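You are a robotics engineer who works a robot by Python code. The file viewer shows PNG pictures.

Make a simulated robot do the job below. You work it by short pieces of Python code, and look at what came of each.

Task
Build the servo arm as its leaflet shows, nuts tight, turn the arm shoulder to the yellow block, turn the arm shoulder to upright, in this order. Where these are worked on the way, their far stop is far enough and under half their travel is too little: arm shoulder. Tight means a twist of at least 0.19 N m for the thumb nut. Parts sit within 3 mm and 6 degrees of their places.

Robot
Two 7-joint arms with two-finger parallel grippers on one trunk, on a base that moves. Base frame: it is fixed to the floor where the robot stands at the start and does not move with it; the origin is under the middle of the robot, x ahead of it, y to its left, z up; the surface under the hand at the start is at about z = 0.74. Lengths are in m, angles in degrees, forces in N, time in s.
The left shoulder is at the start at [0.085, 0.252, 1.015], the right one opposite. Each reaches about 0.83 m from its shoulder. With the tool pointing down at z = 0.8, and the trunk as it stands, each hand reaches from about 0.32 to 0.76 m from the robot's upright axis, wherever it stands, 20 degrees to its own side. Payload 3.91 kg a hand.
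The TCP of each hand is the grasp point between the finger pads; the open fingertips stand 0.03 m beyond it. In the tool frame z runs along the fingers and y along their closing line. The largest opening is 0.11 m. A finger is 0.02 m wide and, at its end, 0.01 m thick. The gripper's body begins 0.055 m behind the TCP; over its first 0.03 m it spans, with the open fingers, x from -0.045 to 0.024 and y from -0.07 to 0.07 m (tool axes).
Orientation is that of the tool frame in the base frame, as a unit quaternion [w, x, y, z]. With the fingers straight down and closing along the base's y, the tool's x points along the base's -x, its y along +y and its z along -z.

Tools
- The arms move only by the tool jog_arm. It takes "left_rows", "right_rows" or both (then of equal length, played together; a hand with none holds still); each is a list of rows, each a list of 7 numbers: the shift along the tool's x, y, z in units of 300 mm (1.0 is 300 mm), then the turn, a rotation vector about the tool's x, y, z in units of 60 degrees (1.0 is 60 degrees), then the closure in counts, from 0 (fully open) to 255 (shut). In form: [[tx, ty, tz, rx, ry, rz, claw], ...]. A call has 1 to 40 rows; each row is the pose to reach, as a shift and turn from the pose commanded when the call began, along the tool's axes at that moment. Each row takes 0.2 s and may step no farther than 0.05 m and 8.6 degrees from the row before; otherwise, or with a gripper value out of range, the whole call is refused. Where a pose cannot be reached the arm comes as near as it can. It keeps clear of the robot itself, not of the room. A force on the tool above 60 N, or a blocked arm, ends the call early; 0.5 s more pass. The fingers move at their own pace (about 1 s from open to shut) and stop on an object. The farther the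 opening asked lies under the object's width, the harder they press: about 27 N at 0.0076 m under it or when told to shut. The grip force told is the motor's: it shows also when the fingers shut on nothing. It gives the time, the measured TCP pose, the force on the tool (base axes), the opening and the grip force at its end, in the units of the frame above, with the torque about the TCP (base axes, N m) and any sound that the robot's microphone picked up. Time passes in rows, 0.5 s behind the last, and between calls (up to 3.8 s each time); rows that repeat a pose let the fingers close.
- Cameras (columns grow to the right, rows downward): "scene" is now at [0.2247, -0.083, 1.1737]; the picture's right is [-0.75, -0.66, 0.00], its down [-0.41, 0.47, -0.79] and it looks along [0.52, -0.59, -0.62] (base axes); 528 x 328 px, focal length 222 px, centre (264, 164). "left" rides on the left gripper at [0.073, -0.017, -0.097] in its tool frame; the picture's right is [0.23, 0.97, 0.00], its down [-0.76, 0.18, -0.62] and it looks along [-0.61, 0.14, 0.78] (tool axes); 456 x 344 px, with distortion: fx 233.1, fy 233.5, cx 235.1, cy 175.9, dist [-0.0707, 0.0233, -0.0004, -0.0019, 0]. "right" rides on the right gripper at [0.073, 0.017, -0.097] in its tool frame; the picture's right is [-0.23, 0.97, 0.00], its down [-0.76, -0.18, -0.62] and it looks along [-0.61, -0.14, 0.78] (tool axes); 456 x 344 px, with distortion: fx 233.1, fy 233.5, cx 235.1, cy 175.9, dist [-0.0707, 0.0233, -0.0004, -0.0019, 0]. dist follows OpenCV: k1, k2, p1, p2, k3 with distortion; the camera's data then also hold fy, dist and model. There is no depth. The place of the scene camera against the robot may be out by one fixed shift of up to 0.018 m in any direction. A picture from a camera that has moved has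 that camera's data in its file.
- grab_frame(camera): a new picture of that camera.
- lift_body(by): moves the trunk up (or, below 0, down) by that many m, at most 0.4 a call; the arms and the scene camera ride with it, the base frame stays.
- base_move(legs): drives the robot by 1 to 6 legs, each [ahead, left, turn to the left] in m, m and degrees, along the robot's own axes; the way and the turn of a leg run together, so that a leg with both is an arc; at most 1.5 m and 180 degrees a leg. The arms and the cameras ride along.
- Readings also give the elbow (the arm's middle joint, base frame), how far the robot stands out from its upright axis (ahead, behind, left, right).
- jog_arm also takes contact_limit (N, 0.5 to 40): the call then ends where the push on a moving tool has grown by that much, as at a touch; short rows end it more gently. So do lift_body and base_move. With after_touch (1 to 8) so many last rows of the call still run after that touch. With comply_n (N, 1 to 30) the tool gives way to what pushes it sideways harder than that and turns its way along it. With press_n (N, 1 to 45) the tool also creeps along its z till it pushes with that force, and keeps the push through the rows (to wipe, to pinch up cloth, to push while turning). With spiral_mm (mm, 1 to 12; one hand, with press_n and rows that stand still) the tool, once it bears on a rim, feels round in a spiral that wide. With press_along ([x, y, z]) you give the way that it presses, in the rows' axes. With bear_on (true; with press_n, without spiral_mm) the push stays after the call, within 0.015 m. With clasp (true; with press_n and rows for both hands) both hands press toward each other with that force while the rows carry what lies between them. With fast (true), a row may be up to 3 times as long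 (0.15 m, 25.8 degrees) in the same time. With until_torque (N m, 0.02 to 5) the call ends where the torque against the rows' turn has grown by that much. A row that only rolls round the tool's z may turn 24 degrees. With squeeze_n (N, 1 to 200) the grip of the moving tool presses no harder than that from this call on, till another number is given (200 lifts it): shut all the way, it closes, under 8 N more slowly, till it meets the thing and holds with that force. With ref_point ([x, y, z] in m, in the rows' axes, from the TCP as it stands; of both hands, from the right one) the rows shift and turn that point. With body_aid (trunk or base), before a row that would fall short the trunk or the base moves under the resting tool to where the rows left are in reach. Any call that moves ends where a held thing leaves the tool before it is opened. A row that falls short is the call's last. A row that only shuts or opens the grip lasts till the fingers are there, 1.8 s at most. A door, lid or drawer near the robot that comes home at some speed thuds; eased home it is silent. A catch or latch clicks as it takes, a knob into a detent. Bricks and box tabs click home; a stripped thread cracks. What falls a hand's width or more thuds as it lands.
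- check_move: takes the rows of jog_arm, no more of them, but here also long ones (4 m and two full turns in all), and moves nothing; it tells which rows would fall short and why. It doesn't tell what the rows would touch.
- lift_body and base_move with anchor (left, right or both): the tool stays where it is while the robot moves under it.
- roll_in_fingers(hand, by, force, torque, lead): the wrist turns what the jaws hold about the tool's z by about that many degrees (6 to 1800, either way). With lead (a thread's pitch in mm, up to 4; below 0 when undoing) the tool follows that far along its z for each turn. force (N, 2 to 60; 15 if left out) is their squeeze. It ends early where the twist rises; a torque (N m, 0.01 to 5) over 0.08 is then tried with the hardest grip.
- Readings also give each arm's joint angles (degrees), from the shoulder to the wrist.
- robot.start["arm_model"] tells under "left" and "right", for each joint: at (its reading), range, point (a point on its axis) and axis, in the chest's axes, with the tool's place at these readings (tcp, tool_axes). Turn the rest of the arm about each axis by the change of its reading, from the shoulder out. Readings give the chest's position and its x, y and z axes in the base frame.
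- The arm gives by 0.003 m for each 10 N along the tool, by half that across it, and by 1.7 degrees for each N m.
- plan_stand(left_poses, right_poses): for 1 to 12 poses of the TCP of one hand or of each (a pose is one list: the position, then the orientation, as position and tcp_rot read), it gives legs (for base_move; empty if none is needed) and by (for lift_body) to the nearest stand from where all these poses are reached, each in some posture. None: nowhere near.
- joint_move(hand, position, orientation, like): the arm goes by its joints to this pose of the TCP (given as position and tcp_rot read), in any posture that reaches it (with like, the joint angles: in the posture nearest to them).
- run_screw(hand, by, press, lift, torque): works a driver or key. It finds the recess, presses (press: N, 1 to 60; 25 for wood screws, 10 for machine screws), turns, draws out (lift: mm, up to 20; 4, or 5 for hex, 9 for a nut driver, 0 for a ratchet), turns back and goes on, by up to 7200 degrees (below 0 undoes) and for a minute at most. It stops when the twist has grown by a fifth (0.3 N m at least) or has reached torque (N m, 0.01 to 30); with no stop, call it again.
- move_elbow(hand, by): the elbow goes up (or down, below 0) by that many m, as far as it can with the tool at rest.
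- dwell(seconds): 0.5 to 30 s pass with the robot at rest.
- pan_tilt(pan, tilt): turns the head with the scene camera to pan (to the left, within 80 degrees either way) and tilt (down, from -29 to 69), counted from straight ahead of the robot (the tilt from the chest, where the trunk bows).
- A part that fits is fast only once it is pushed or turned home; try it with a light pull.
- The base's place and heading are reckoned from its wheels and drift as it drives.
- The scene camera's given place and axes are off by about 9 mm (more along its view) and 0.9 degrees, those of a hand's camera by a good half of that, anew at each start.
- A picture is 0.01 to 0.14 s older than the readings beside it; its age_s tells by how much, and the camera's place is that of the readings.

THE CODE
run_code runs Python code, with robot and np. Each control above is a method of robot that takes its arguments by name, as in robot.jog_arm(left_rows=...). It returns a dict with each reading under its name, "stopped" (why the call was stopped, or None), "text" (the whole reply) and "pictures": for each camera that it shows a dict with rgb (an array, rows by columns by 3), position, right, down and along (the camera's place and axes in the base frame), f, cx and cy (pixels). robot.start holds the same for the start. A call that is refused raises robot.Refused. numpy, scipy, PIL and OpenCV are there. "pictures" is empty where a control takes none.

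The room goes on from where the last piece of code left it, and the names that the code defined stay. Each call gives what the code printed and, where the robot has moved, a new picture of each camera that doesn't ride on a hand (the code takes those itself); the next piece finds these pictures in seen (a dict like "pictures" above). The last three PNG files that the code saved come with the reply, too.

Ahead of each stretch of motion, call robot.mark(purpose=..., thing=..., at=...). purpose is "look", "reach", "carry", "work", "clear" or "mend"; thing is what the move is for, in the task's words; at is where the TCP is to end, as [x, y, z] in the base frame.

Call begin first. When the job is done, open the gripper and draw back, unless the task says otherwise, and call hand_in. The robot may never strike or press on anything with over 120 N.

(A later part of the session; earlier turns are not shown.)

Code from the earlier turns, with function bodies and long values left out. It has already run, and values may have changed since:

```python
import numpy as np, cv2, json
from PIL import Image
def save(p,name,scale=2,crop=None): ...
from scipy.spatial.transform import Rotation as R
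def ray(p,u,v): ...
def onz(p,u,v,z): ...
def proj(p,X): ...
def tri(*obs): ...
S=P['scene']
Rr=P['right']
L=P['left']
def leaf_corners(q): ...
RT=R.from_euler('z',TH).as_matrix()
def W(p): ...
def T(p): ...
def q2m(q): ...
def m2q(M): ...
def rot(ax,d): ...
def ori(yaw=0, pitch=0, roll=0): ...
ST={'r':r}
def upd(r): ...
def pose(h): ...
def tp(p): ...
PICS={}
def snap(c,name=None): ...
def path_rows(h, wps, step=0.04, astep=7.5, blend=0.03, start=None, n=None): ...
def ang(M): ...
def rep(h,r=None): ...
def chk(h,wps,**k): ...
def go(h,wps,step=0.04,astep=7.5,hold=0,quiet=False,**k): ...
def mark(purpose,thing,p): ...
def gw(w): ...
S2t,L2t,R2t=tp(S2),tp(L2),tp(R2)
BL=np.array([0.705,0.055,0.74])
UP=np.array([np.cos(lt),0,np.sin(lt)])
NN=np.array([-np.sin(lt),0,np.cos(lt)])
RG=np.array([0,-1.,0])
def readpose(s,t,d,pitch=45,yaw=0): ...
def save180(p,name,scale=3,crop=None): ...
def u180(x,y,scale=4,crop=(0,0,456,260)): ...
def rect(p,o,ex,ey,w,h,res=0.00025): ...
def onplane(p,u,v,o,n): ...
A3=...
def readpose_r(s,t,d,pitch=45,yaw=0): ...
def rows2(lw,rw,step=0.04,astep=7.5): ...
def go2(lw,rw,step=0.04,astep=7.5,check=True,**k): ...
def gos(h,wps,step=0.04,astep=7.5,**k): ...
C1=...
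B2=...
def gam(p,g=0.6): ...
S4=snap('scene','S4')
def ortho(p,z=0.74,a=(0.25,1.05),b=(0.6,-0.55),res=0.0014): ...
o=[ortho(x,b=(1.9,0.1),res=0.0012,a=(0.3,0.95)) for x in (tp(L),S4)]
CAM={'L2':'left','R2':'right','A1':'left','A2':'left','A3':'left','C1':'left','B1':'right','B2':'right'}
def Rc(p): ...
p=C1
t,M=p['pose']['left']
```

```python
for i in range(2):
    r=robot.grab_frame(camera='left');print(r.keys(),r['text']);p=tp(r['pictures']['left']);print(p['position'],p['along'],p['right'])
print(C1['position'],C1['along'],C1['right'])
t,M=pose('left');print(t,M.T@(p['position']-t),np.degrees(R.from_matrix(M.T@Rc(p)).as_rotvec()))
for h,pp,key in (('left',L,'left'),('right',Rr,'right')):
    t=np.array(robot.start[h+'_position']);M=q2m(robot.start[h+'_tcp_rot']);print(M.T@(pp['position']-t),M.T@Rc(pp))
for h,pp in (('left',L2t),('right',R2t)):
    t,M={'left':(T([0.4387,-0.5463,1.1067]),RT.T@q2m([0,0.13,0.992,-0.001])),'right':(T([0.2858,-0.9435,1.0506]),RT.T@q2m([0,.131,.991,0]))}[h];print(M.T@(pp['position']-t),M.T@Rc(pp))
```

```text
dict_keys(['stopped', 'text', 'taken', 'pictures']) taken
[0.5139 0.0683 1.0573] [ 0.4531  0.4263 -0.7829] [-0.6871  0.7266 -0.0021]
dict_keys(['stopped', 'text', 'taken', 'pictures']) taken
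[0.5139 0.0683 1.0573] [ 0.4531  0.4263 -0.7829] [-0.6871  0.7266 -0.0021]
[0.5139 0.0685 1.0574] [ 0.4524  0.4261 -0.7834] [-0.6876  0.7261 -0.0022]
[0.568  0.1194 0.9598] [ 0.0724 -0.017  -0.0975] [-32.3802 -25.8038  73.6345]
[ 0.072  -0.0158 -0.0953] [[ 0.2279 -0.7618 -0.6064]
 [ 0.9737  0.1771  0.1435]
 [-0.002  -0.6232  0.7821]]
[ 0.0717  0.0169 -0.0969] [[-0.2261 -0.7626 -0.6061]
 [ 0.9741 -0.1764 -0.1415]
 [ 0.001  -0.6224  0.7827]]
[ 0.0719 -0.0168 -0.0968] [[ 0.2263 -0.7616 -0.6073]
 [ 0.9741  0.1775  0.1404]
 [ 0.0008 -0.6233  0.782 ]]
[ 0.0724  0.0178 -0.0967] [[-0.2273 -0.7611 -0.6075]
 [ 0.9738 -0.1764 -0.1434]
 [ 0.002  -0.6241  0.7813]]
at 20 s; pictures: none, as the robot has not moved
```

```python
def orth(M): U,_,V=np.linalg.svd(M); return U@V
MOUNT={'left':orth(np.array([[0.2265,0.974,0],[-0.7616,0.1771,-0.6233],[-0.607,0.141,0.782]]).T),
       'right':orth(np.array([[-0.2265,0.974,0],[-0.7616,-0.1771,-0.6233],[-0.607,-0.141,0.782]]).T)}
CAMOFF={'left':np.array([0.0725,-0.017,-0.097]),'right':np.array([0.0725,0.017,-0.097])}
def toolpose(p,h):
    M=Rc(p)@MOUNT[h].T; return p['position']-M@CAMOFF[h],M
HE={'left':np.zeros(6),'right':np.zeros(6)}   # corrections in tool axes: shift (m), turn (rad)
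def cor(p,h,he=None,dp=None):
    he=HE[h] if he is None else he
    t,M=toolpose(p,h)
    if dp is not None:
        t=t+dp[:3];M=R.from_rotvec(dp[3:]).as_matrix()@M
    C=M@R.from_rotvec(he[3:]).as_matrix()@MOUNT[h]
    q=dict(p);q['position']=t+M@(CAMOFF[h]+he[:3]);q['right'],q['down'],q['along']=C.T;q['tool']=(t,M)
    return q
MASK={}
for h,pl in {'left':[(0,0),(0,215),(40,172),(55,170),(100,118),(118,116),(132,98),(154,100),(154,135),(122,186),(333,226),(308,160),(319,139),(339,142),(351,167),(366,171),(401,230),(455,285),(455,0)],
 'right':[(0,0),(0,288),(38,238),(58,236),(95,173),(110,168),(121,144),(142,144),(155,170),(124,237),(351,199),(313,138),(313,103),(338,102),(353,123),(371,125),(420,183),(455,203),(455,0)]}.items():
    m=np.zeros((344,456),np.uint8);cv2.fillPoly(m,[np.array(pl,np.int32)],1);m[:2]=0;m[:,:2]=0;m[:,-2:]=0;MASK[h]=m
DP={}
def V(n): return cor(PICS[n],CAM[n],dp=DP.get(n))
def patch(p,h,X,ex,ey,half,res,mask=None):
    s=np.arange(-half,half+1)*res
    G=X+s[None,:,None]*ex+s[:,None,None]*ey
    if ((G.reshape(-1,3)-p['position'])@p['along']).min()<0.03: return None
    uv=proj(p,G.reshape(-1,3)).reshape(len(s),len(s),2).astype(np.float32)
    d=(X-p['position']); 
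    if d@p['along']/np.linalg.norm(d)<0.6: return None
    m=cv2.remap(MASK[h] if mask is None else mask,uv[...,0],uv[...,1],cv2.INTER_NEAREST)
    if m.min()==0: return None
    g=cv2.cvtColor(p['rgb'],cv2.COLOR_RGB2GRAY).astype(np.float32)
    return cv2.remap(g,uv[...,0],uv[...,1],cv2.INTER_CUBIC)
def match(a,b):
    # a small template, b bigger search
    c=cv2.matchTemplate(b,a,cv2.TM_CCOEFF_NORMED);j,i=np.unravel_index(c.argmax(),c.shape)
    if i in(0,c.shape[1]-1) or j in(0,c.shape[0]-1): return None
    dx=(c[j,i-1]-c[j,i+1])/(2*(c[j,i-1]-2*c[j,i]+c[j,i+1]));dy=(c[j-1,i]-c[j+1,i])/(2*(c[j-1,i]-2*c[j,i]+c[j+1,i]))
    return i+dx-(c.shape[1]-1)/2,j+dy-(c.shape[0]-1)/2,c[j,i]
def tracks_on(points,ex,ey,names,half=24,srch=14,res=0.0003,minc=0.85):
    out=[]
    Vs={n:V(n) for n in names}
    for X in points:
        big={n:patch(Vs[n],CAM[n],X,ex,ey,half+srch,res) for n in names}
        big={n:b for n,b in big.items() if b is not None}
        if len(big)<2: continue
        ref=min(big,key=lambda n:np.linalg.norm(X-Vs[n]['position']))
        a=cv2.GaussianBlur(big[ref],(0,0),2)[srch:-srch,srch:-srch]
        gx=cv2.Sobel(a,cv2.CV_32F,1,0)/8;gy=cv2.Sobel(a,cv2.CV_32F,0,1)/8
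        ev=np.linalg.eigvalsh([[np.mean(gx*gx),np.mean(gx*gy)],[np.mean(gx*gy),np.mean(gy*gy)]])
        if ev[0]<0.6 or ev[0]/ev[1]<0.15: continue
        ob={ref:proj(Vs[ref],X)[0]}
        for n,b in big.items():
            if n==ref: continue
            m=match(a,cv2.GaussianBlur(b,(0,0),1.5))
            if m and m[2]>minc: ob[n]=proj(Vs[n],X+ex*m[0]*res+ey*m[1]*res)[0]
        if len(ob)>=2: out.append((X.copy(),ob))
    return out
lp=[BL+RG*s+UP*t for s in np.arange(0.008,0.44,0.0116667) for t in np.arange(0.0,0.29,0.012)]
TL_=tracks_on(lp,RG,-UP,['A1','A2','A3','C1','L2','B1','B2','R2'])
from collections import Counter
print(len(TL_),Counter(n for X,o in TL_ for n in o))
```

```text
29 Counter({'A3': 22, 'B2': 15, 'A2': 13, 'B1': 5, 'C1': 1, 'L2': 1, 'A1': 1})
at 20 s; pictures: none, as the robot has not moved
```

```python
def rectm(p,h,o,ex,ey,w,hh,res,mask=None):
    xs=np.arange(0,w,res);ys=np.arange(0,hh,res)
    X=(o+xs[None,:,None]*ex+ys[:,None,None]*ey).reshape(-1,3)
    uv=proj(p,X).reshape(len(ys),len(xs),2).astype(np.float32)
    d=X-p['position'];ok=((d@p['along'])/np.linalg.norm(d,axis=1)>0.58).reshape(len(ys),len(xs))
    g=cv2.cvtColor(p['rgb'],cv2.COLOR_RGB2GRAY)
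    im=cv2.remap(g,uv[...,0],uv[...,1],cv2.INTER_CUBIC)
    m=cv2.remap(MASK[h] if mask is None else mask,uv[...,0],uv[...,1],cv2.INTER_NEAREST)*ok
    return im,m.astype(np.uint8)
def pair_tracks(names,o,ex,ey,w,hh,res=0.0004,half=14,srch=18,minc=0.88):
    Vs={n:V(n) for n in names};I={};Mk={}
    for n in names:
        im,m=rectm(Vs[n],CAM[n],o,ex,ey,w,hh,res);I[n]=cv2.GaussianBlur(im.astype(np.float32),(0,0),1.2)
        Mk[n]=cv2.erode(m,np.ones((2*half+1,2*half+1),np.uint8),borderValue=0)
    out=[];used=np.zeros_like(Mk[names[0]])
    for ref in names:
        pts=cv2.goodFeaturesToTrack(I[ref],300,0.01,14,mask=(Mk[ref]*(1-used)).astype(np.uint8),blockSize=15)
        if pts is None: continue
        for x,y in pts[:,0].astype(int):
            a=I[ref][y-half:y+half+1,x-half:x+half+1]
            if a.std()<4: continue
            X=o+ex*x*res+ey*y*res;ob={ref:proj(Vs[ref],X)[0]}
            k=half+srch
            if y<k or x<k or y+k>=used.shape[0] or x+k>=used.shape[1]: continue
            for n in names:
                if n==ref: continue
                m=match(a,I[n][y-k:y+k+1,x-k:x+k+1])
                if m and m[2]>minc and Mk[n][int(y+m[1]),int(x+m[0])]: ob[n]=proj(Vs[n],X+ex*m[0]*res+ey*m[1]*res)[0]
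            if len(ob)>1: out.append((X,ob));cv2.circle(used,(int(x),int(y)),10,1,-1)
    return out
LN=['A2','A3','A1','B2','B1','C1','L2','R2']
TL_=pair_tracks(LN,BL+UP*0.31-RG*0.015,RG,-UP,0.47,0.33)
print(len(TL_),Counter(n for X,o in TL_ for n in o))
from scipy.sparse import lil_matrix
def BA(planes,free,verbose=True,sp=0.0004,sr=np.radians(0.1),tool_obs=[]):
    # planes: list of (origin,ex,ey,tracks); free: list of (X,obs)
    names=sorted({n for pl in planes for X,o in pl[3] for n in o}|{n for X,o in free for n in o})
    x0=[HE['left'],HE['right']]+[DP.get(n,np.zeros(6)) for n in names]
    i0=12+6*len(names);idx=[];k=i0
    obs={n:[] for n in names};pts=[]
    for pi,(o,ex,ey,tr) in enumerate(planes):
        x0.append(np.zeros(3));kp=k;k+=3
        for X,ob in tr:
            x0.append(np.array([(X-o)@ex,(X-o)@ey]));pts.append((pi,kp,k));k+=2
            for n,uv in ob.items(): obs[n].append((len(pts)-1,uv))
    for X,ob in free:
        x0.append(np.array(X));pts.append((-1,0,k));k+=3
        for n,uv in ob.items(): obs[n].append((len(pts)-1,np.array(uv)))
    x0=np.concatenate(x0);PI=np.array(pts)
    def getP(x):
        Pn=np.zeros((len(pts),3))
        for pi,(o,ex,ey,tr) in enumerate(planes):
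            s=PI[:,0]==pi
            if not s.any(): continue
            kp=PI[s][0,1];u=x[PI[s,2]];v=x[PI[s,2]+1];nn=np.cross(ex,ey)
            Pn[s]=o+u[:,None]*ex+v[:,None]*ey+(x[kp]+x[kp+1]*u+x[kp+2]*v)[:,None]*nn
        s=PI[:,0]<0
        if s.any(): Pn[s]=np.c_[x[PI[s,2]],x[PI[s,2]+1],x[PI[s,2]+2]]
        return Pn
    OI={n:(np.array([a for a,b in obs[n]]),np.array([b for a,b in obs[n]])) for n in names}
    def res(x,split=False):
        Pn=getP(x);out=[];
        for j,n in enumerate(names):
            h=CAM[n];q=cor(PICS[n],h,x[0:6] if h=='left' else x[6:12],x[12+6*j:18+6*j])
            out.append((proj(q,Pn[OI[n][0]])-OI[n][1]).ravel()/0.3)
        if split: return out
        pr=[x[0:3]/0.004,x[3:6]/0.008,x[6:9]/0.004,x[9:12]/0.008]+[np.r_[x[12+6*j:15+6*j]/sp,x[15+6*j:18+6*j]/sr] for j in range(len(names))]
        rr=np.concatenate(out);rr=np.sign(rr)*np.sqrt(4*np.log1p(rr*rr/4))
        return np.concatenate([rr]+pr)
    x=x0.copy()
    # sparse finite differences by column groups
    m=len(res(x));Sp=lil_matrix((m,len(x)),dtype=int);r0=0
    for j,n in enumerate(names):
        for a in OI[n][0]:
            pi,kp,kk=pts[a];cols=list(range(0,6) if CAM[n]=='left' else range(6,12))+list(range(12+6*j,18+6*j))+([kp,kp+1,kp+2,kk,kk+1] if pi>=0 else [kk,kk+1,kk+2])
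            Sp[r0,cols]=1;Sp[r0+1,cols]=1;r0+=2
    for c in range(i0): Sp[r0+c,c]=1
    from scipy.optimize._numdiff import approx_derivative,group_columns
    Sp=Sp.tocsr();g=group_columns(Sp);lam=1e-4
    for it in range(25):
        r_=res(x);J=approx_derivative(res,x,abs_step=1e-6,method='2-point',sparsity=(Sp,g),f0=r_);H=(J.T@J).toarray();gr=J.T@r_
        for _ in range(8):
            d=-np.linalg.solve(H+lam*np.diag(np.diag(H))*1e-3+1e-9*np.eye(len(x)),gr)
            if (res(x+d)**2).sum()<(r_**2).sum(): x=x+d;lam/=5;break
            lam*=10
        if np.abs(d[:i0]).max()<2e-6: break
    sd=np.sqrt(np.diag(np.linalg.inv(H+1e-9*np.eye(len(x))))[:12])
    HE['left']=x[:6].copy();HE['right']=x[6:12].copy()
    for j,n in enumerate(names): DP[n]=x[12+6*j:18+6*j].copy()
    if verbose:
        for i,h in enumerate(['left','right']): print(h,'mm',(HE[h][:3]*1e3).round(2),'+-',(sd[6*i:6*i+3]*1e3).round(2),'deg',np.degrees(HE[h][3:]).round(2),'+-',np.degrees(sd[6*i+3:6*i+6]).round(2))
        for n,rr in zip(names,res(x,True)): print(n,len(rr)//2,'med px %.2f'%(np.median(np.abs(rr))*.3),(DP[n][:3]*1e3).round(1),np.degrees(DP[n][3:]).round(2))
    return getP(x)
Pn=BA([(BL,RG,-UP,TL_)],[])
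print(np.polyfit((Pn-BL)@UP,(Pn-BL)@NN,1))
```

```text
380 Counter({'A2': 203, 'A1': 163, 'A3': 100, 'B1': 84, 'L2': 73, 'B2': 72, 'C1': 68, 'R2': 7})
left mm [ 0.59 -1.2   5.26] +- [0.85 1.54 1.32] deg [-0.17 -0.66 -0.13] +- [0.15 0.13 0.1 ]
right mm [ 0.73  3.69 12.25] +- [1.12 1.72 1.14] deg [-0.37 -1.14  0.27] +- [0.17 0.17 0.11]
A1 163 med px 0.04 [-0.1 -0.3  0.8] [-0.11 -0.03  0.01]
A2 203 med px 0.04 [ 0.8 -0.1 -0.7] [ 0.02 -0.11 -0.09]
A3 100 med px 0.06 [-0.7  0.5  0.8] [-0.01 -0.01  0.03]
B1 84 med px 0.05 [ 0.2 -0.4 -0.1] [ 0.02  0.04 -0.03]
B2 72 med px 0.05 [-0.2  0.5 -0.3] [-0.1   0.04  0.05]
C1 68 med px 0.05 [-0.  -0.2 -0.5] [ 0.15  0.04 -0.05]
L2 73 med px 0.09 [-0.3 -0.  -0.1] [-0.03  0.15  0.03]
R2 7 med px 0.14 [ 0.2 -0.   0.2] [ 0.05 -0.16 -0.08]
[-0.0093  0.0052]
at 20 s; pictures: none, as the robot has not moved
```

```python
def zoom(p,box,sc=8,g=0.7,pts=None,flip=False,grid=10):
    x0,y0,x1,y1=box
    im=(255*(p['rgb']/255.)**g).astype(np.uint8)
    M=np.array([[sc,0,-x0*sc],[0,sc,-y0*sc]],float)
    out=cv2.warpAffine(im,M,((x1-x0)*sc,(y1-y0)*sc),flags=cv2.INTER_CUBIC)
    if pts is not None:
        for u,v in pts: cv2.drawMarker(out,(int(round((u-x0)*sc)),int(round((v-y0)*sc))),(255,0,255),cv2.MARKER_CROSS,9,1)
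    return out
a=[zoom(A3,(130,90,170,150),10),zoom(A3,(300,130,340,190),10),zoom(B2,(120,135,160,195),10),zoom(B2,(305,95,345,155),10)]
Image.fromarray(np.hstack(a)).save('a.png')
```

```text
at 20 s; pictures: a.png
```

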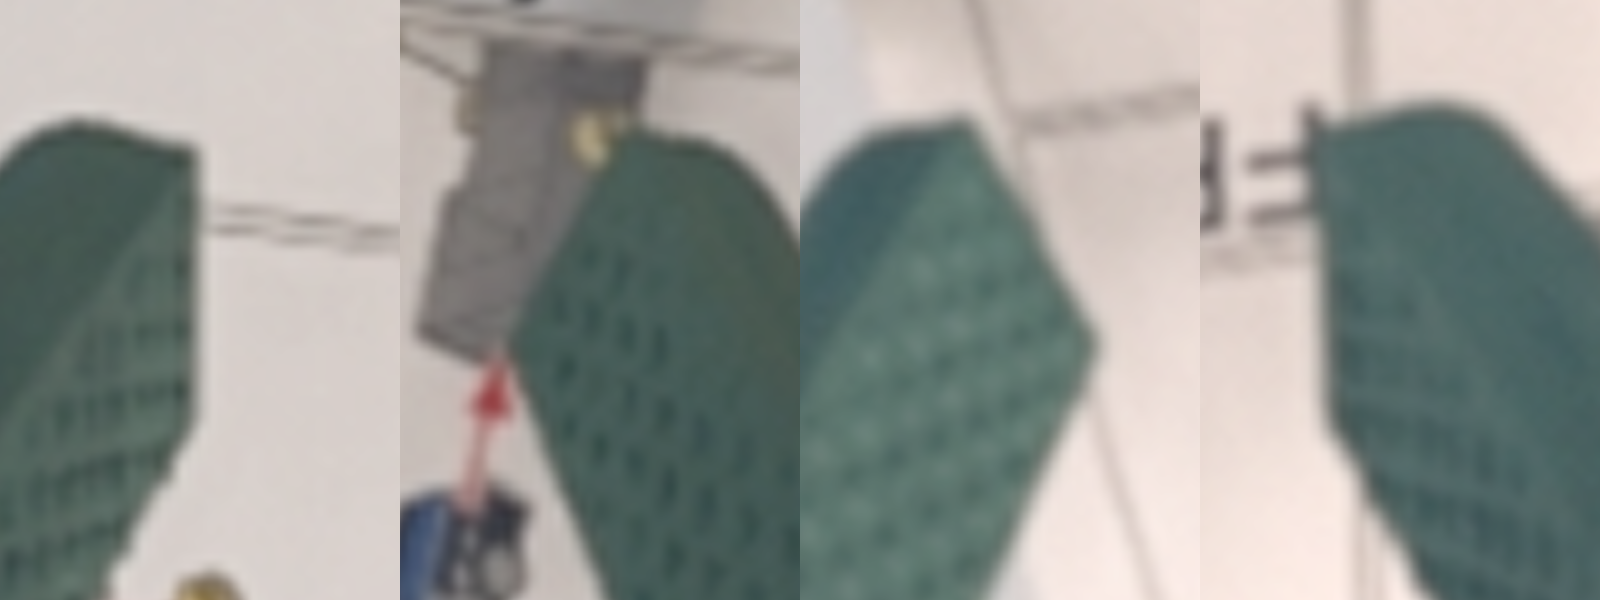

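```python
TIP={'left':[(149.8,104.7),(149.7,132.2),(322.5,142.6),(310.6,164.0)],'right':[(137.2,146.8),(150.2,169.7),(317.2,107.3),(317.7,137.2)]}
for h,n in (('left','A3'),('right','B2')):
    for he in (np.zeros(6),HE[h]):
        q=cor(PICS[n],h,he);t,M=q['tool']
        print(h,np.array([M.T@(onplane(q,*uv,t+M[:,2]*0.03,M[:,2])-t) for uv in TIP[h]])[:,:2].ravel()*1e3)
```

```text
left [ 13.1276 -52.7734  -4.6916 -52.6373  12.6244  53.7284  -4.5586  53.2745]
left [ 14.4207 -52.1503  -2.8629 -52.0352  14.0232  50.5934  -2.6863  50.3008]
right [ 11.2481 -61.5362  -7.5928 -61.4949  12.0137  51.1889  -7.8226  51.1171]
right [ 15.5974 -50.2067  -1.7452 -50.462   15.4933  52.4196  -2.8725  52.3678]
at 20 s; pictures: none, as the robot has not moved
```

```python
import inspect
TIPW=0.0092
def tipres(he,h):
    C=R.from_rotvec(he[3:]).as_matrix()@MOUNT[h]
    q=dict(PICS['A3']);q['position']=CAMOFF[h]+he[:3];q['right'],q['down'],q['along']=C.T
    X=np.array([[TIPW,-0.0551,0.03],[-TIPW,-0.0551,0.03],[TIPW,0.0551,0.03],[-TIPW,0.0551,0.03]])
    return (proj(q,X)-np.array(TIP[h])).ravel()
def BA(planes,free,verbose=True,sp=0.0005,sr=np.radians(0.1),stip=0.4):
    names=sorted({n for pl in planes for X,o in pl[3] for n in o}|{n for X,o in free for n in o})
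    x0=[HE['left'],HE['right']]+[DP.get(n,np.zeros(6)) for n in names]
    i0=12+6*len(names);k=i0
    obs={n:[] for n in names};pts=[]
    for pi,(o,ex,ey,tr) in enumerate(planes):
        x0.append(np.zeros(3));kp=k;k+=3
        for X,ob in tr:
            x0.append(np.array([(X-o)@ex,(X-o)@ey]));pts.append((pi,kp,k));k+=2
            for n,uv in ob.items(): obs[n].append((len(pts)-1,uv))
    for X,ob in free:
        x0.append(np.array(X));pts.append((-1,0,k));k+=3
        for n,uv in ob.items(): obs[n].append((len(pts)-1,np.array(uv)))
    x0=np.concatenate(x0);PI=np.array(pts)
    def getP(x):
        Pn=np.zeros((len(pts),3))
        for pi,(o,ex,ey,tr) in enumerate(planes):
            s=PI[:,0]==pi
            if not s.any(): continue
            kp=PI[s][0,1];u=x[PI[s,2]];v=x[PI[s,2]+1];nn=np.cross(ex,ey)
            Pn[s]=o+u[:,None]*ex+v[:,None]*ey+(x[kp]+x[kp+1]*u+x[kp+2]*v)[:,None]*nn
        s=PI[:,0]<0
        if s.any(): Pn[s]=np.c_[x[PI[s,2]],x[PI[s,2]+1],x[PI[s,2]+2]]
        return Pn
    OI={n:(np.array([a for a,b in obs[n]]),np.array([b for a,b in obs[n]])) for n in names}
    def res(x,split=False):
        Pn=getP(x);out=[];
        for j,n in enumerate(names):
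            h=CAM[n];q=cor(PICS[n],h,x[0:6] if h=='left' else x[6:12],x[12+6*j:18+6*j])
            out.append((proj(q,Pn[OI[n][0]])-OI[n][1]).ravel()/0.3)
        if split: return out
        pr=[x[0:3]/0.004,x[3:6]/0.008,x[6:9]/0.004,x[9:12]/0.008]+[np.r_[x[12+6*j:15+6*j]/sp,x[15+6*j:18+6*j]/sr] for j in range(len(names))]
        rr=np.concatenate(out);rr=np.sign(rr)*np.sqrt(4*np.log1p(rr*rr/4))
        return np.concatenate([rr]+pr+[tipres(x[:6],'left')/stip,tipres(x[6:12],'right')/stip])
    x=x0.copy()
    m=len(res(x));Sp=lil_matrix((m,len(x)),dtype=int);r0=0
    for j,n in enumerate(names):
        for a in OI[n][0]:
            pi,kp,kk=pts[a];cols=list(range(0,6) if CAM[n]=='left' else range(6,12))+list(range(12+6*j,18+6*j))+([kp,kp+1,kp+2,kk,kk+1] if pi>=0 else [kk,kk+1,kk+2])
            Sp[r0,cols]=1;Sp[r0+1,cols]=1;r0+=2
    for c in range(i0): Sp[r0+c,c]=1
    Sp[m-16:m-8,0:6]=1;Sp[m-8:m,6:12]=1
    from scipy.optimize._numdiff import approx_derivative,group_columns
    Sp=Sp.tocsr();g=group_columns(Sp);lam=1e-4
    for it in range(25):
        r_=res(x);J=approx_derivative(res,x,abs_step=1e-6,method='2-point',sparsity=(Sp,g),f0=r_);H=(J.T@J).toarray();gr=J.T@r_
        for _ in range(8):
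            d=-np.linalg.solve(H+lam*np.diag(np.diag(H))*1e-3+1e-9*np.eye(len(x)),gr)
            if (res(x+d)**2).sum()<(r_**2).sum(): x=x+d;lam/=5;break
            lam*=10
        if np.abs(d[:i0]).max()<2e-6: break
    sd=np.sqrt(np.diag(np.linalg.inv(H+1e-9*np.eye(len(x))))[:12])
    HE['left']=x[:6].copy();HE['right']=x[6:12].copy()
    for j,n in enumerate(names): DP[n]=x[12+6*j:18+6*j].copy()
    if verbose:
        for i,h in enumerate(['left','right']): print(h,'mm',(HE[h][:3]*1e3).round(2),'+-',(sd[6*i:6*i+3]*1e3).round(2),'deg',np.degrees(HE[h][3:]).round(2),'+-',np.degrees(sd[6*i+3:6*i+6]).round(2),'tip',tipres(HE[h],h).round(1))
        for n,rr in zip(names,res(x,True)): print(n,len(rr)//2,'med px %.2f'%(np.median(np.abs(rr))*.3),(DP[n][:3]*1e3).round(1),np.degrees(DP[n][3:]).round(2))
    return getP(x)
Pn=BA([(BL,RG,-UP,TL_)],[])
print(np.polyfit((Pn-BL)@UP,(Pn-BL)@NN,1))
```

```text
left mm [-0.55 -1.2  -0.11] +- [0.32 0.33 0.32] deg [-0.13 -0.82 -0.07] +- [0.1  0.12 0.08] tip [-2.2  1.3 -2.2  1.5  1.8  1.3  1.5  2.2]
right mm [-0.89  4.37  5.69] +- [0.35 0.37 0.34] deg [ 0.06 -1.3  -0.04] +- [0.13 0.15 0.08] tip [-0.4  0.6 -0.2  0.4  1.5  1.8  1.2  0.1]
A1 163 med px 0.08 [-0.4  0.2  1. ] [ 0.05 -0.06 -0.14]
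A2 203 med px 0.07 [ 1.   0.  -1.9] [-0.08 -0.27 -0.27]
A3 100 med px 0.09 [-1.4  0.4 -1.9] [-0.37 -0.08 -0.08]
B1 84 med px 0.09 [ 0.9 -1.4 -1.4] [ 0.02  0.01 -0.23]
B2 72 med px 0.08 [-0.6 -2.5 -3.1] [-0.36  0.08  0.07]
C1 68 med px 0.05 [-1.2 -0.2 -2.1] [ 0.26  0.28 -0.13]
L2 73 med px 0.11 [-1.7  0.  -0.8] [-0.06  0.52  0.01]
R2 7 med px 0.15 [-0.3 -0.6 -0.7] [-0.19  0.21 -0.14]
[0.0366 0.0037]
at 20 s; pictures: none, as the robot has not moved
```

```python
HE={'left':np.zeros(9),'right':np.zeros(9)}; DP={}
def cor(p,h,he=None,dp=None):
    he=HE[h] if he is None else he
    t,M=toolpose(p,h)
    if dp is not None:
        t=t+dp[:3];M=R.from_rotvec(dp[3:]).as_matrix()@M
    C=M@R.from_rotvec(he[3:6]).as_matrix()@MOUNT[h]
    q=dict(p);q['position']=t+M@(CAMOFF[h]+he[:3]);q['right'],q['down'],q['along']=C.T;q['tool']=(t,M)
    q['f']=p['f']*(1+he[6]);q['fy']=p['fy']*(1+he[6]);q['cx']=p['cx']+he[7]*233;q['cy']=p['cy']+he[8]*233
    return q
def camtool(h,he=None):
    q=cor(PICS['A3' if h=='left' else 'B2'],h,he);t,M=q['tool']
    q['position']=M.T@(q['position']-t)
    for k in ['right','down','along']: q[k]=M.T@q[k]
    return q
TG=np.array([0.0092,0.03,0.0551,0.0])
def tipres(he,h,tg):
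    w,z,y,x0=tg
    X=np.array([[x0+w,-y,z],[x0-w,-y,z],[x0+w,y,z],[x0-w,y,z]])
    return (proj(camtool(h,he),X)-np.array(TIP[h])).ravel()
from scipy.optimize._numdiff import approx_derivative,group_columns
def BA(planes,free,verbose=True,sp=0.0005,sr=np.radians(0.1),stip=0.4,sf=1e-5,sc=1e-5,stg=(0.002,1e-5,1e-5,1e-5)):
    global TG
    names=sorted({n for pl in planes for X,o in pl[3] for n in o}|{n for X,o in free for n in o})
    x0=[HE['left'],HE['right'],TG]+[DP.get(n,np.zeros(6)) for n in names]
    B=22;i0=B+6*len(names);k=i0
    obs={n:[] for n in names};pts=[]
    for pi,(o,ex,ey,tr) in enumerate(planes):
        x0.append(np.zeros(3));kp=k;k+=3
        for X,ob in tr:
            x0.append(np.array([(X-o)@ex,(X-o)@ey]));pts.append((pi,kp,k));k+=2
            for n,uv in ob.items(): obs[n].append((len(pts)-1,uv))
    for X,ob in free:
        x0.append(np.array(X));pts.append((-1,0,k));k+=3
        for n,uv in ob.items(): obs[n].append((len(pts)-1,np.array(uv)))
    x0=np.concatenate(x0);PI=np.array(pts)
    def getP(x):
        Pn=np.zeros((len(pts),3))
        for pi,(o,ex,ey,tr) in enumerate(planes):
            s=PI[:,0]==pi
            if not s.any(): continue
            kp=PI[s][0,1];u=x[PI[s,2]];v=x[PI[s,2]+1];nn=np.cross(ex,ey)
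            Pn[s]=o+u[:,None]*ex+v[:,None]*ey+(x[kp]+x[kp+1]*u+x[kp+2]*v)[:,None]*nn
        s=PI[:,0]<0
        if s.any(): Pn[s]=np.c_[x[PI[s,2]],x[PI[s,2]+1],x[PI[s,2]+2]]
        return Pn
    OI={n:(np.array([a for a,b in obs[n]]),np.array([b for a,b in obs[n]])) for n in names}
    sh=np.array([.004]*3+[.008]*3+[sf,sc,sc])
    def res(x,split=False):
        Pn=getP(x);out=[];
        for j,n in enumerate(names):
            h=CAM[n];q=cor(PICS[n],h,x[0:9] if h=='left' else x[9:18],x[B+6*j:B+6+6*j])
            out.append((proj(q,Pn[OI[n][0]])-OI[n][1]).ravel()/0.3)
        if split: return out
        pr=[x[0:9]/sh,x[9:18]/sh,(x[18:22]-[0.0092,0.03,0.0551,0])/np.array(stg)]+[np.r_[x[B+6*j:B+3+6*j]/sp,x[B+3+6*j:B+6+6*j]/sr] for j in range(len(names))]
        rr=np.concatenate(out);rr=np.sign(rr)*np.sqrt(4*np.log1p(rr*rr/4))
        return np.concatenate([rr]+pr+[tipres(x[:9],'left',x[18:22])/stip,tipres(x[9:18],'right',x[18:22])/stip])
    x=x0.copy()
    m=len(res(x));Sp=lil_matrix((m,len(x)),dtype=int);r0=0
    for j,n in enumerate(names):
        for a in OI[n][0]:
            pi,kp,kk=pts[a];cols=list(range(0,9) if CAM[n]=='left' else range(9,18))+list(range(B+6*j,B+6+6*j))+([kp,kp+1,kp+2,kk,kk+1] if pi>=0 else [kk,kk+1,kk+2])
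            Sp[r0,cols]=1;Sp[r0+1,cols]=1;r0+=2
    for c in range(i0): Sp[r0+c,c]=1
    Sp[m-16:m-8,0:9]=1;Sp[m-8:m,9:18]=1;Sp[m-16:m,18:22]=1
    Sp=Sp.tocsr();g=group_columns(Sp);lam=1e-4
    for it in range(30):
        r_=res(x);J=approx_derivative(res,x,abs_step=1e-7,method='2-point',sparsity=(Sp,g),f0=r_);H=(J.T@J).toarray();gr=J.T@r_
        for _ in range(8):
            d=-np.linalg.solve(H+lam*np.diag(np.diag(H))*1e-3+1e-9*np.eye(len(x)),gr)
            if (res(x+d)**2).sum()<(r_**2).sum(): x=x+d;lam/=5;break
            lam*=10
        if np.abs(d[:i0]).max()<2e-6: break
    sd=np.sqrt(np.diag(np.linalg.inv(H+1e-9*np.eye(len(x))))[:22])
    HE['left']=x[:9].copy();HE['right']=x[9:18].copy();TG=x[18:22].copy()
    for j,n in enumerate(names): DP[n]=x[B+6*j:B+6+6*j].copy()
    print('cost',(res(x)**2).sum().round(1),'TG',TG*1e3,sd[18:22]*1e3)
    for i,h in enumerate(['left','right']): print(h,'mm',(HE[h][:3]*1e3).round(2),'+-',(sd[9*i:9*i+3]*1e3).round(2),'deg',np.degrees(HE[h][3:6]).round(2),'+-',np.degrees(sd[9*i+3:9*i+6]).round(2),'intr',(HE[h][6:]*[100,233,233]).round(2),(sd[9*i+6:9*i+9]*[100,233,233]).round(2),'tip',tipres(HE[h],h,TG).round(1))
    if verbose:
        for n,rr in zip(names,res(x,True)): print(n,len(rr)//2,'med px %.2f'%(np.median(np.abs(rr))*.3),(DP[n][:3]*1e3).round(1),np.degrees(DP[n][3:]).round(2))
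    return getP(x)
PL=[(BL,RG,-UP,TL_)]
Pn=BA(PL,[],False)
Pn=BA(PL,[],False,sf=0.03,sc=0.02)
Pn=BA(PL,[],True,stg=(0.002,0.01,0.003,0.001))
Pn=BA(PL,[],True,sf=0.03,sc=0.02,stg=(0.002,0.01,0.003,0.001))
```

```text
cost 745.6 TG [ 9.3504 30.0004 55.0994  0.0001] [0.0991 0.01   0.01   0.01  ]
left mm [-0.21 -2.21 -3.55] +- [0.34 0.32 0.33] deg [-0.32 -0.66 -0.24] +- [0.1  0.12 0.07] intr [-0. -0.  0.] [0. 0. 0.] tip [ 0.1  0.  -0.2  0.2  0.2 -0.5  0.1  0.5]
right mm [-2.18  4.    3.47] +- [0.35 0.36 0.34] deg [-0.35 -0.64  0.1 ] +- [0.12 0.14 0.08] intr [-0. -0. -0.] [0. 0. 0.] tip [-0.3  0.1  0.   0.3 -0.1  0.5  0.  -0.8]
cost 1387.7 TG [ 9.3049 30.0008 55.0978 -0.0001] [0.0995 0.01   0.01   0.01  ]
left mm [-0.97 -1.56 -3.42] +- [0.46 0.39 0.61] deg [-0.09 -1.01 -0.01] +- [0.12 0.19 0.09] intr [-0.12 -1.03  2.21] [0.3  0.6  0.86] tip [-0.5 -0.1 -0.6  0.2  0.5 -0.4  0.3  0.6]
right mm [-2.81  4.78  4.46] +- [0.91 0.47 0.97] deg [ 0.03 -0.64  0.3 ] +- [0.18 0.3  0.14] intr [-0.62 -0.43  0.01] [0.74 1.04 1.22] tip [-0.2  0.2  0.1  0.2  0.   0.5  0.1 -0.8]
cost 6738.2 TG [ 9.3551 35.3206 54.9739  0.4505] [0.168  1.993  0.8215 0.839 ]
left mm [-0.01 -0.67  1.95] +- [0.86 0.5  1.08] deg [ 0.19 -0.63 -0.17] +- [0.11 0.13 0.08] intr [ 0. -0.  0.] [0. 0. 0.] tip [-0.2 -0.3 -0.4 -0.1  0.2 -0.2  0.1  0.9]
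right mm [-0.87  4.24  9.1 ] +- [0.89 0.5  1.1 ] deg [-0.26 -1.01  0.15] +- [0.13 0.16 0.08] intr [-0. -0. -0.] [0. 0. 0.] tip [ 0.1  0.1  0.4  0.1 -0.3  0.5 -0.2 -0.9]
A1 163 med px 0.04 [ 0.2 -0.1  0.4] [ 0.02 -0.21  0.11]
A2 203 med px 0.05 [ 1.6 -0.2 -0.5] [-0.05  0.14 -0.1 ]
A3 100 med px 0.09 [-0.6  0.1  0.9] [-0.11  0.02  0.04]
B1 84 med px 0.09 [ 0.1 -0.6  0. ] [ 0.01 -0.03 -0.1 ]
B2 72 med px 0.08 [-0.9  0.9  0.2] [-0.03  0.04 -0.04]
C1 68 med px 0.04 [-0.5 -0.2 -0.9] [ 0.11  0.12 -0.08]
L2 73 med px 0.08 [-0.3  0.4 -0. ] [0.11 0.07 0.06]
R2 7 med px 0.13 [0.2 0.3 0.3] [ 0.03 -0.11 -0.03]
cost 1629.0 TG [ 9.1266 33.7416 53.6256  2.1116] [0.1836 2.4782 0.9097 0.8613]
left mm [-0.01 -0.46  3.  ] +- [1.34 0.57 1.48] deg [ 0.15 -0.64 -0.12] +- [0.13 0.19 0.1 ] intr [ 0.22 -0.    0.4 ] [0.38 0.72 0.93] tip [ 0.3 -0.2  0.   0.   0.4 -0.3  0.3  0.8]
right mm [-0.72  4.14 10.48] +- [1.6  0.6  1.63] deg [-0.22 -1.02  0.01] +- [0.19 0.3  0.14] intr [ 0.35  1.2  -0.24] [0.85 1.13 1.4 ] tip [ 0.3 -0.2  0.7 -0.   0.3  0.7  0.3 -0.7]
A1 163 med px 0.04 [0.7 0.2 1.9] [ 0.04 -0.22 -0.04]
A2 203 med px 0.05 [ 1.9 -0.  -0.9] [ 0.02 -0.3  -0.12]
A3 100 med px 0.08 [-0.5  0.1 -0.5] [-0.14 -0.12  0.05]
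B1 84 med px 0.06 [ 0.5 -2.9  0.4] [ 0.03 -0.09 -0.12]
B2 72 med px 0.06 [-0.9 -3.  -1.1] [-0.3   0.05  0.09]
C1 68 med px 0.06 [-0.5 -0.1 -1.8] [ 0.21  0.16 -0.04]
L2 73 med px 0.13 [-0.5 -0.2 -0.1] [-0.05  0.17  0.05]
R2 7 med px 0.42 [ 0.3 -0.8  0.5] [-0.02 -0.17 -0.22]
at 20 s; pictures: none, as the robot has not moved
```

```python
def BA(planes,free,verbose=True,sp=0.0005,sr=np.radians(0.1),stip=0.4,sf=1e-5,sc=1e-5,stg=(0.002,1e-5,1e-5,1e-5),spx=0.2):
    global TG
    names=sorted({n for pl in planes for X,o in pl[3] for n in o}|{n for X,o in free for n in o})
    x0=[HE['left'],HE['right'],TG]+[DP.get(n,np.zeros(6)) for n in names]
    B=22;i0=B+6*len(names);k=i0
    obs={n:[] for n in names};pts=[]
    for pi,(o,ex,ey,tr) in enumerate(planes):
        x0.append(np.zeros(3));kp=k;k+=3
        for X,ob in tr:
            x0.append(np.array([(X-o)@ex,(X-o)@ey]));pts.append((pi,kp,k));k+=2
            for n,uv in ob.items(): obs[n].append((len(pts)-1,uv))
    for X,ob in free:
        x0.append(np.array(X));pts.append((-1,0,k));k+=3
        for n,uv in ob.items(): obs[n].append((len(pts)-1,np.array(uv)))
    x0=np.concatenate(x0);PI=np.array(pts)
    def getP(x):
        Pn=np.zeros((len(pts),3))
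        for pi,(o,ex,ey,tr) in enumerate(planes):
            s=PI[:,0]==pi
            if not s.any(): continue
            kp=PI[s][0,1];u=x[PI[s,2]];v=x[PI[s,2]+1];nn=np.cross(ex,ey)
            Pn[s]=o+u[:,None]*ex+v[:,None]*ey+(x[kp]+x[kp+1]*u+x[kp+2]*v)[:,None]*nn
        s=PI[:,0]<0
        if s.any(): Pn[s]=np.c_[x[PI[s,2]],x[PI[s,2]+1],x[PI[s,2]+2]]
        return Pn
    OI={n:(np.array([a for a,b in obs[n]]),np.array([b for a,b in obs[n]])) for n in names}
    sh=np.array([.005]*3+[.01]*3+[sf,sc,sc])
    def res(x,split=False):
        Pn=getP(x);out=[];
        for j,n in enumerate(names):
            h=CAM[n];q=cor(PICS[n],h,x[0:9] if h=='left' else x[9:18],x[B+6*j:B+6+6*j])
            out.append((proj(q,Pn[OI[n][0]])-OI[n][1]).ravel()/spx)
        if split: return out
        pr=[x[0:9]/sh,x[9:18]/sh,(x[18:22]-[0.0092,0.03,0.0551,0])/np.array(stg)]+[np.r_[x[B+6*j:B+3+6*j]/sp,x[B+3+6*j:B+6+6*j]/sr] for j in range(len(names))]
        return np.concatenate(out+pr+[tipres(x[:9],'left',x[18:22])/stip,tipres(x[9:18],'right',x[18:22])/stip])
    x=x0.copy()
    m=len(res(x));Sp=lil_matrix((m,len(x)),dtype=int);r0=0
    for j,n in enumerate(names):
        for a in OI[n][0]:
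            pi,kp,kk=pts[a];cols=list(range(0,9) if CAM[n]=='left' else range(9,18))+list(range(B+6*j,B+6+6*j))+([kp,kp+1,kp+2,kk,kk+1] if pi>=0 else [kk,kk+1,kk+2])
            Sp[r0,cols]=1;Sp[r0+1,cols]=1;r0+=2
    for c in range(i0): Sp[r0+c,c]=1
    Sp[m-16:m-8,0:9]=1;Sp[m-8:m,9:18]=1;Sp[m-16:m,18:22]=1
    Sp=Sp.tocsr();g=group_columns(Sp)
    import scipy.sparse as sps
    for it in range(16):
        r_=res(x);w=np.ones(m)
        e2=np.repeat((r_[:r0].reshape(-1,2)**2).sum(1),2);c2=max(2.0,400*0.3**it)
        w[:r0]=1/(1+e2/c2)
        J=approx_derivative(res,x,abs_step=1e-6,method='3-point',sparsity=(Sp,g));Jw=sps.diags(w)@J
        H=(J.T@Jw).toarray();d=-np.linalg.solve(H+1e-6*np.eye(len(x)),Jw.T@r_);x=x+d
    sd=np.sqrt(np.diag(np.linalg.inv(H+1e-9*np.eye(len(x))))[:22])
    HE['left']=x[:9].copy();HE['right']=x[9:18].copy();TG=x[18:22].copy()
    for j,n in enumerate(names): DP[n]=x[B+6*j:B+6+6*j].copy()
    r_=res(x)
    print('cost img %.1f prior %.1f tip %.1f'%((w*r_**2)[:r0].sum(),(r_[r0:-16]**2).sum(),(r_[-16:]**2).sum()),'step',np.abs(d[:i0]).max(),'TG',TG*1e3,sd[18:22]*1e3)
    for i,h in enumerate(['left','right']): print(h,'mm',(HE[h][:3]*1e3).round(2),'+-',(sd[9*i:9*i+3]*1e3).round(2),'deg',np.degrees(HE[h][3:6]).round(2),'+-',np.degrees(sd[9*i+3:9*i+6]).round(2),'intr',(HE[h][6:]*[100,233,233]).round(2),(sd[9*i+6:9*i+9]*[100,233,233]).round(2),'tip',tipres(HE[h],h,TG).round(1))
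    if verbose:
        for n,rr in zip(names,res(x,True)): print(n,len(rr)//2,'med px %.2f'%(np.median(np.abs(rr))*spx),(DP[n][:3]*1e3).round(1),np.degrees(DP[n][3:]).round(2))
    return getP(x)
Pn=BA(PL,[],False,sf=0.03,sc=0.02)
Pn=BA(PL,[],False,sf=0.03,sc=0.02,stg=(0.002,0.01,0.003,0.001))
Pn=BA(PL,[],True,stg=(0.002,0.01,0.003,0.001))
Pn=BA(PL,[],True)
```

```text
cost img 172.8 prior 31.6 tip 9.6 step 0.00023814319342722586 TG [ 9.3405 30.0002 55.0998  0.0001] [0.0997 0.01   0.01   0.01  ]
left mm [-0.44 -1.87 -2.99] +- [0.45 0.42 0.58] deg [-0.07 -0.92 -0.14] +- [0.11 0.18 0.08] intr [-0.48 -0.98  0.56] [0.27 0.56 0.77] tip [ 0.1 -0.1 -0.1  0.1  0.2 -0.4  0.   0.6]
right mm [-3.92  4.61  5.47] +- [0.88 0.45 0.93] deg [-0.07 -0.08  0.31] +- [0.17 0.31 0.13] intr [-1.66 -0.47 -1.94] [0.71 0.92 1.21] tip [-0.2  0.1  0.2  0.2 -0.2  0.4 -0.  -0.8]
cost img 173.6 prior 31.7 tip 9.5 step 6.20926275350597e-06 TG [ 9.4491 36.2153 55.4853  0.0848] [0.188  2.3256 0.9316 0.8563]
left mm [ 0.72 -2.05  1.98] +- [1.36 0.6  1.58] deg [-0.14 -0.89 -0.2 ] +- [0.13 0.18 0.09] intr [-0.17 -0.45  0.07] [0.33 0.62 0.86] tip [ 0.1 -0.1 -0.1  0.1  0.1 -0.4 -0.1  0.6]
right mm [-1.72  4.59 10.82] +- [1.57 0.56 1.68] deg [-0.11 -0.13  0.28] +- [0.17 0.31 0.13] intr [-1.03 -1.   -3.78] [0.76 0.96 1.38] tip [-0.2  0.   0.2  0.1 -0.1  0.6  0.  -0.7]
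cost img 176.5 prior 35.5 tip 10.3 step 3.431383322769703e-06 TG [ 9.5413 36.562  56.0893  0.2756] [0.1625 1.8182 0.777  0.83  ]
left mm [ 1.85 -2.55  0.88] +- [0.84 0.5  1.17] deg [-0.32 -0.87 -0.26] +- [0.11 0.13 0.08] intr [-0. -0.  0.] [0. 0. 0.] tip [ 0.  -0.  -0.2  0.2  0.2 -0.5 -0.   0.5]
right mm [-0.08  4.7   7.92] +- [0.84 0.47 1.19] deg [-0.23 -0.86  0.15] +- [0.12 0.16 0.08] intr [ 0.  0. -0.] [0. 0. 0.] tip [-0.1  0.1  0.3  0.2 -0.1  0.5 -0.1 -0.8]
A1 163 med px 0.03 [-0.5  0.   0.4] [-0.09 -0.02  0.04]
A2 203 med px 0.03 [ 1.1 -0.3 -0.6] [ 0.04 -0.09 -0.07]
A3 100 med px 0.04 [-0.3  0.2  0.6] [-0.01 -0.01  0.02]
B1 84 med px 0.04 [-0.  -0.3  0.1] [ 0.08  0.1  -0.02]
B2 72 med px 0.03 [-0.3  0.6 -0.4] [-0.06  0.03  0.02]
C1 68 med px 0.03 [-0.  -0.1 -0.2] [ 0.08 -0.   -0.04]
L2 73 med px 0.07 [-0.4  0.1 -0.3] [-0.    0.14  0.01]
R2 7 med px 0.11 [ 0.4 -0.1  0.4] [ 0.02 -0.17 -0.03]
cost img 175.5 prior 38.5 tip 9.7 step 1.4862808014954666e-05 TG [ 9.3678 30.0002 55.1     0.0003] [0.0994 0.01   0.01   0.01  ]
left mm [ 0.36 -1.88 -3.43] +- [0.33 0.34 0.33] deg [-0.2  -0.87 -0.22] +- [0.1  0.12 0.07] intr [-0. -0.  0.] [0. 0. 0.] tip [ 0.1  0.  -0.1  0.2  0.2 -0.4  0.   0.6]
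right mm [-2.19  4.21  3.32] +- [0.34 0.35 0.34] deg [-0.27 -0.61  0.11] +- [0.12 0.14 0.08] intr [-0. -0. -0.] [0. 0. 0.] tip [-0.2  0.   0.1  0.3 -0.2  0.5 -0.1 -0.8]
A1 163 med px 0.03 [-0.3  0.3  0.4] [-0.1  -0.03  0.06]
A2 203 med px 0.03 [ 1.4 -0.6 -0.7] [ 0.04 -0.08 -0.05]
A3 100 med px 0.04 [-0.4 -0.1  0.2] [ 0.   -0.02  0.04]
B1 84 med px 0.03 [ 0.3 -0.   0.4] [ 0.09  0.04 -0.06]
B2 72 med px 0.03 [-0.5  0.9 -0.6] [-0.03  0.03  0.02]
C1 68 med px 0.03 [-0.1 -0.8 -0. ] [-0.01 -0.01 -0.11]
L2 73 med px 0.08 [-0.5  0.3  0. ] [0.   0.12 0.05]
R2 7 med px 0.10 [0.1 0.  0.3] [ 0.06 -0.09  0.03]
at 20 s; pictures: none, as the robot has not moved
```

```python
def pz(p,M): return [float(x) for x in W(p)]+[float(x) for x in m2q(RT@M)]
rp=[((0.505,-0.335,0.775),ori(25)),((0.645,0.19,0.85),ori(90)),((0.615,-0.335,0.775),ori(33)),((0.41,-0.315,0.78),ori(-70)),((0.41,-0.075,0.775),ori(0)),((0.575,0.19,1.17),ori(0)),((0.575,0.19,1.17),ori(60)),((0.475,-0.12,0.81),ori(0))]
lp=[((0.71,0.29,0.83),ori(0)),((0.41,0.16,0.775),ori(0)),((0.645,0.19,0.85),ori(0))]
for a,b in ((None,rp[:5]),(None,rp),(lp,rp),(lp,None)):
    k={}
    if a:k['left_poses']=[pz(*x) for x in a]
    if b:k['right_poses']=[pz(*x) for x in b]
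    r=robot.plan_stand(**k);print(r['text'])
```

```text
legs: [[0.225, 0.15, 0.0]]
by: 0.2
legs: [[0.225, 0.15, 0.0]]
by: 0.2
legs: [[0.225, 0.15, 0.0]]
by: 0.2
legs: [[0.15, 0.0, 0.0]]
by: 0.1
at 20 s; pictures: scene
```

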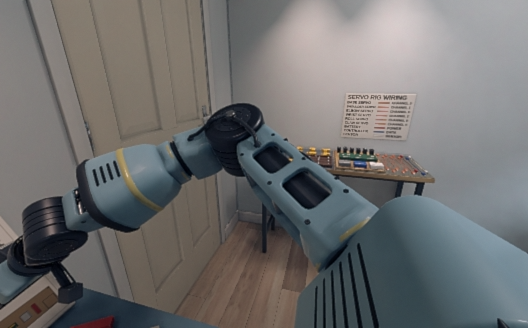

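```python
def snap(c,name=None):
    p=tp(robot.grab_frame(camera=c)['pictures'][c])
    p['w']={h:ST['r'][h+'_gripper_width'] for h in ('left','right')}
    if name: PICS[name]=p;CAM[name]=c
    if c=='scene': return p
    return cor(p,c)
def pose(h):
    p=tp(robot.grab_frame(camera=h)['pictures'][h]); return toolpose(p,h)
mark('reach','red servo and strap',(0.52,0.225,0.94))
r=go2([((0.52,0.225,0.94),ori(0))],[((0.63,-0.3,0.9),ori(10,25)),((0.55,-0.29,0.9),ori(20))])
if r:
    C2=snap('left','C2');D1=snap('right','D1')
    save180(gam(C2,0.7),'a.png',4,(0,0,456,260));save180(gam(D1,0.7),'b.png',4,(0,0,456,260))
    r=upd(robot.lift_body(by=0.12,anchor='both'));print(r['text'])
```

```text
left t 21.3 p [0.5224 0.2251 0.9404] z=[ 0.001 -0.    -1.   ] y=[ 0.006  1.    -0.   ] F [-0.1  0.7 -0.4] M [0.01 0.   0.01] w 0.1102 gf 0.1 stop None
   q [135.2, 44.6, -83.6, 101.6, -79.9, 101.6, -122.0] elbow [0.337 0.464 1.064]
    ["left joints allow a turn about the tool's z of: [50.0, -300.0]", "right joints allow a turn about the tool's z of: [160.0, -190.0]"]
right t 21.3 p [ 0.5506 -0.2892  0.8988] z=[ 0.002 -0.003 -1.   ] y=[-0.34   0.94  -0.004] F [-0.2 -0.4  1. ] M [-0.02 -0.01  0.01] w 0.1101 gf 0.1 stop None
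   q [-16.6, 137.7, 47.3, 96.7, 116.3, -74.0, 20.4] elbow [ 0.304 -0.459  1.162]
    ["left joints allow a turn about the tool's z of: [50.0, -300.0]", "right joints allow a turn about the tool's z of: [160.0, -190.0]"]
time: 23.8
left_position: [0.5998, -0.2994, 0.9394]
left_tcp_rot: [-0.001, 0.135, 0.991, -0.001]
left_ft_force: [-0.3, 1.3, 0.6]
left_moment: [0.0, 0.03, 0.02]
left_gripper_width: 0.1102
left_finger_force: 0.1
left_joint angles: [118.6, 44.2, -92.0, 100.4, -89.2, 88.7, -124.2]
left_elbow: [0.4719, -0.0203, 1.1314]
right_position: [0.4955, -0.801, 0.8961]
right_tcp_rot: [0.0, -0.042, 0.999, -0.003]
right_ft_force: [0.0, 0.0, 0.4]
right_moment: [0.01, -0.02, 0.02]
right_gripper_width: 0.1101
right_finger_force: 0.0
right_joint angles: [-38.0, 141.4, 43.9, 92.3, 110.3, -61.1, 20.8]
right_elbow: [0.2364, -0.893, 1.2228]
trunk travel left (down, up): [-0.395, 0.119]
robot x, y, heading: [0.039, -0.3801, -15.1]
stands out: [0.602, 0.293, 0.53, 0.525]
chest position: [0.0857, -0.3929, 1.1409]
chest axes: [[0.8588, -0.2298, -0.458], [0.2585, 0.966, 0.0], [0.4424, -0.1184, 0.889]]
head pan, tilt: [-74.9, 20.0]
at 24 s; pictures: scene, a.png, b.png
```

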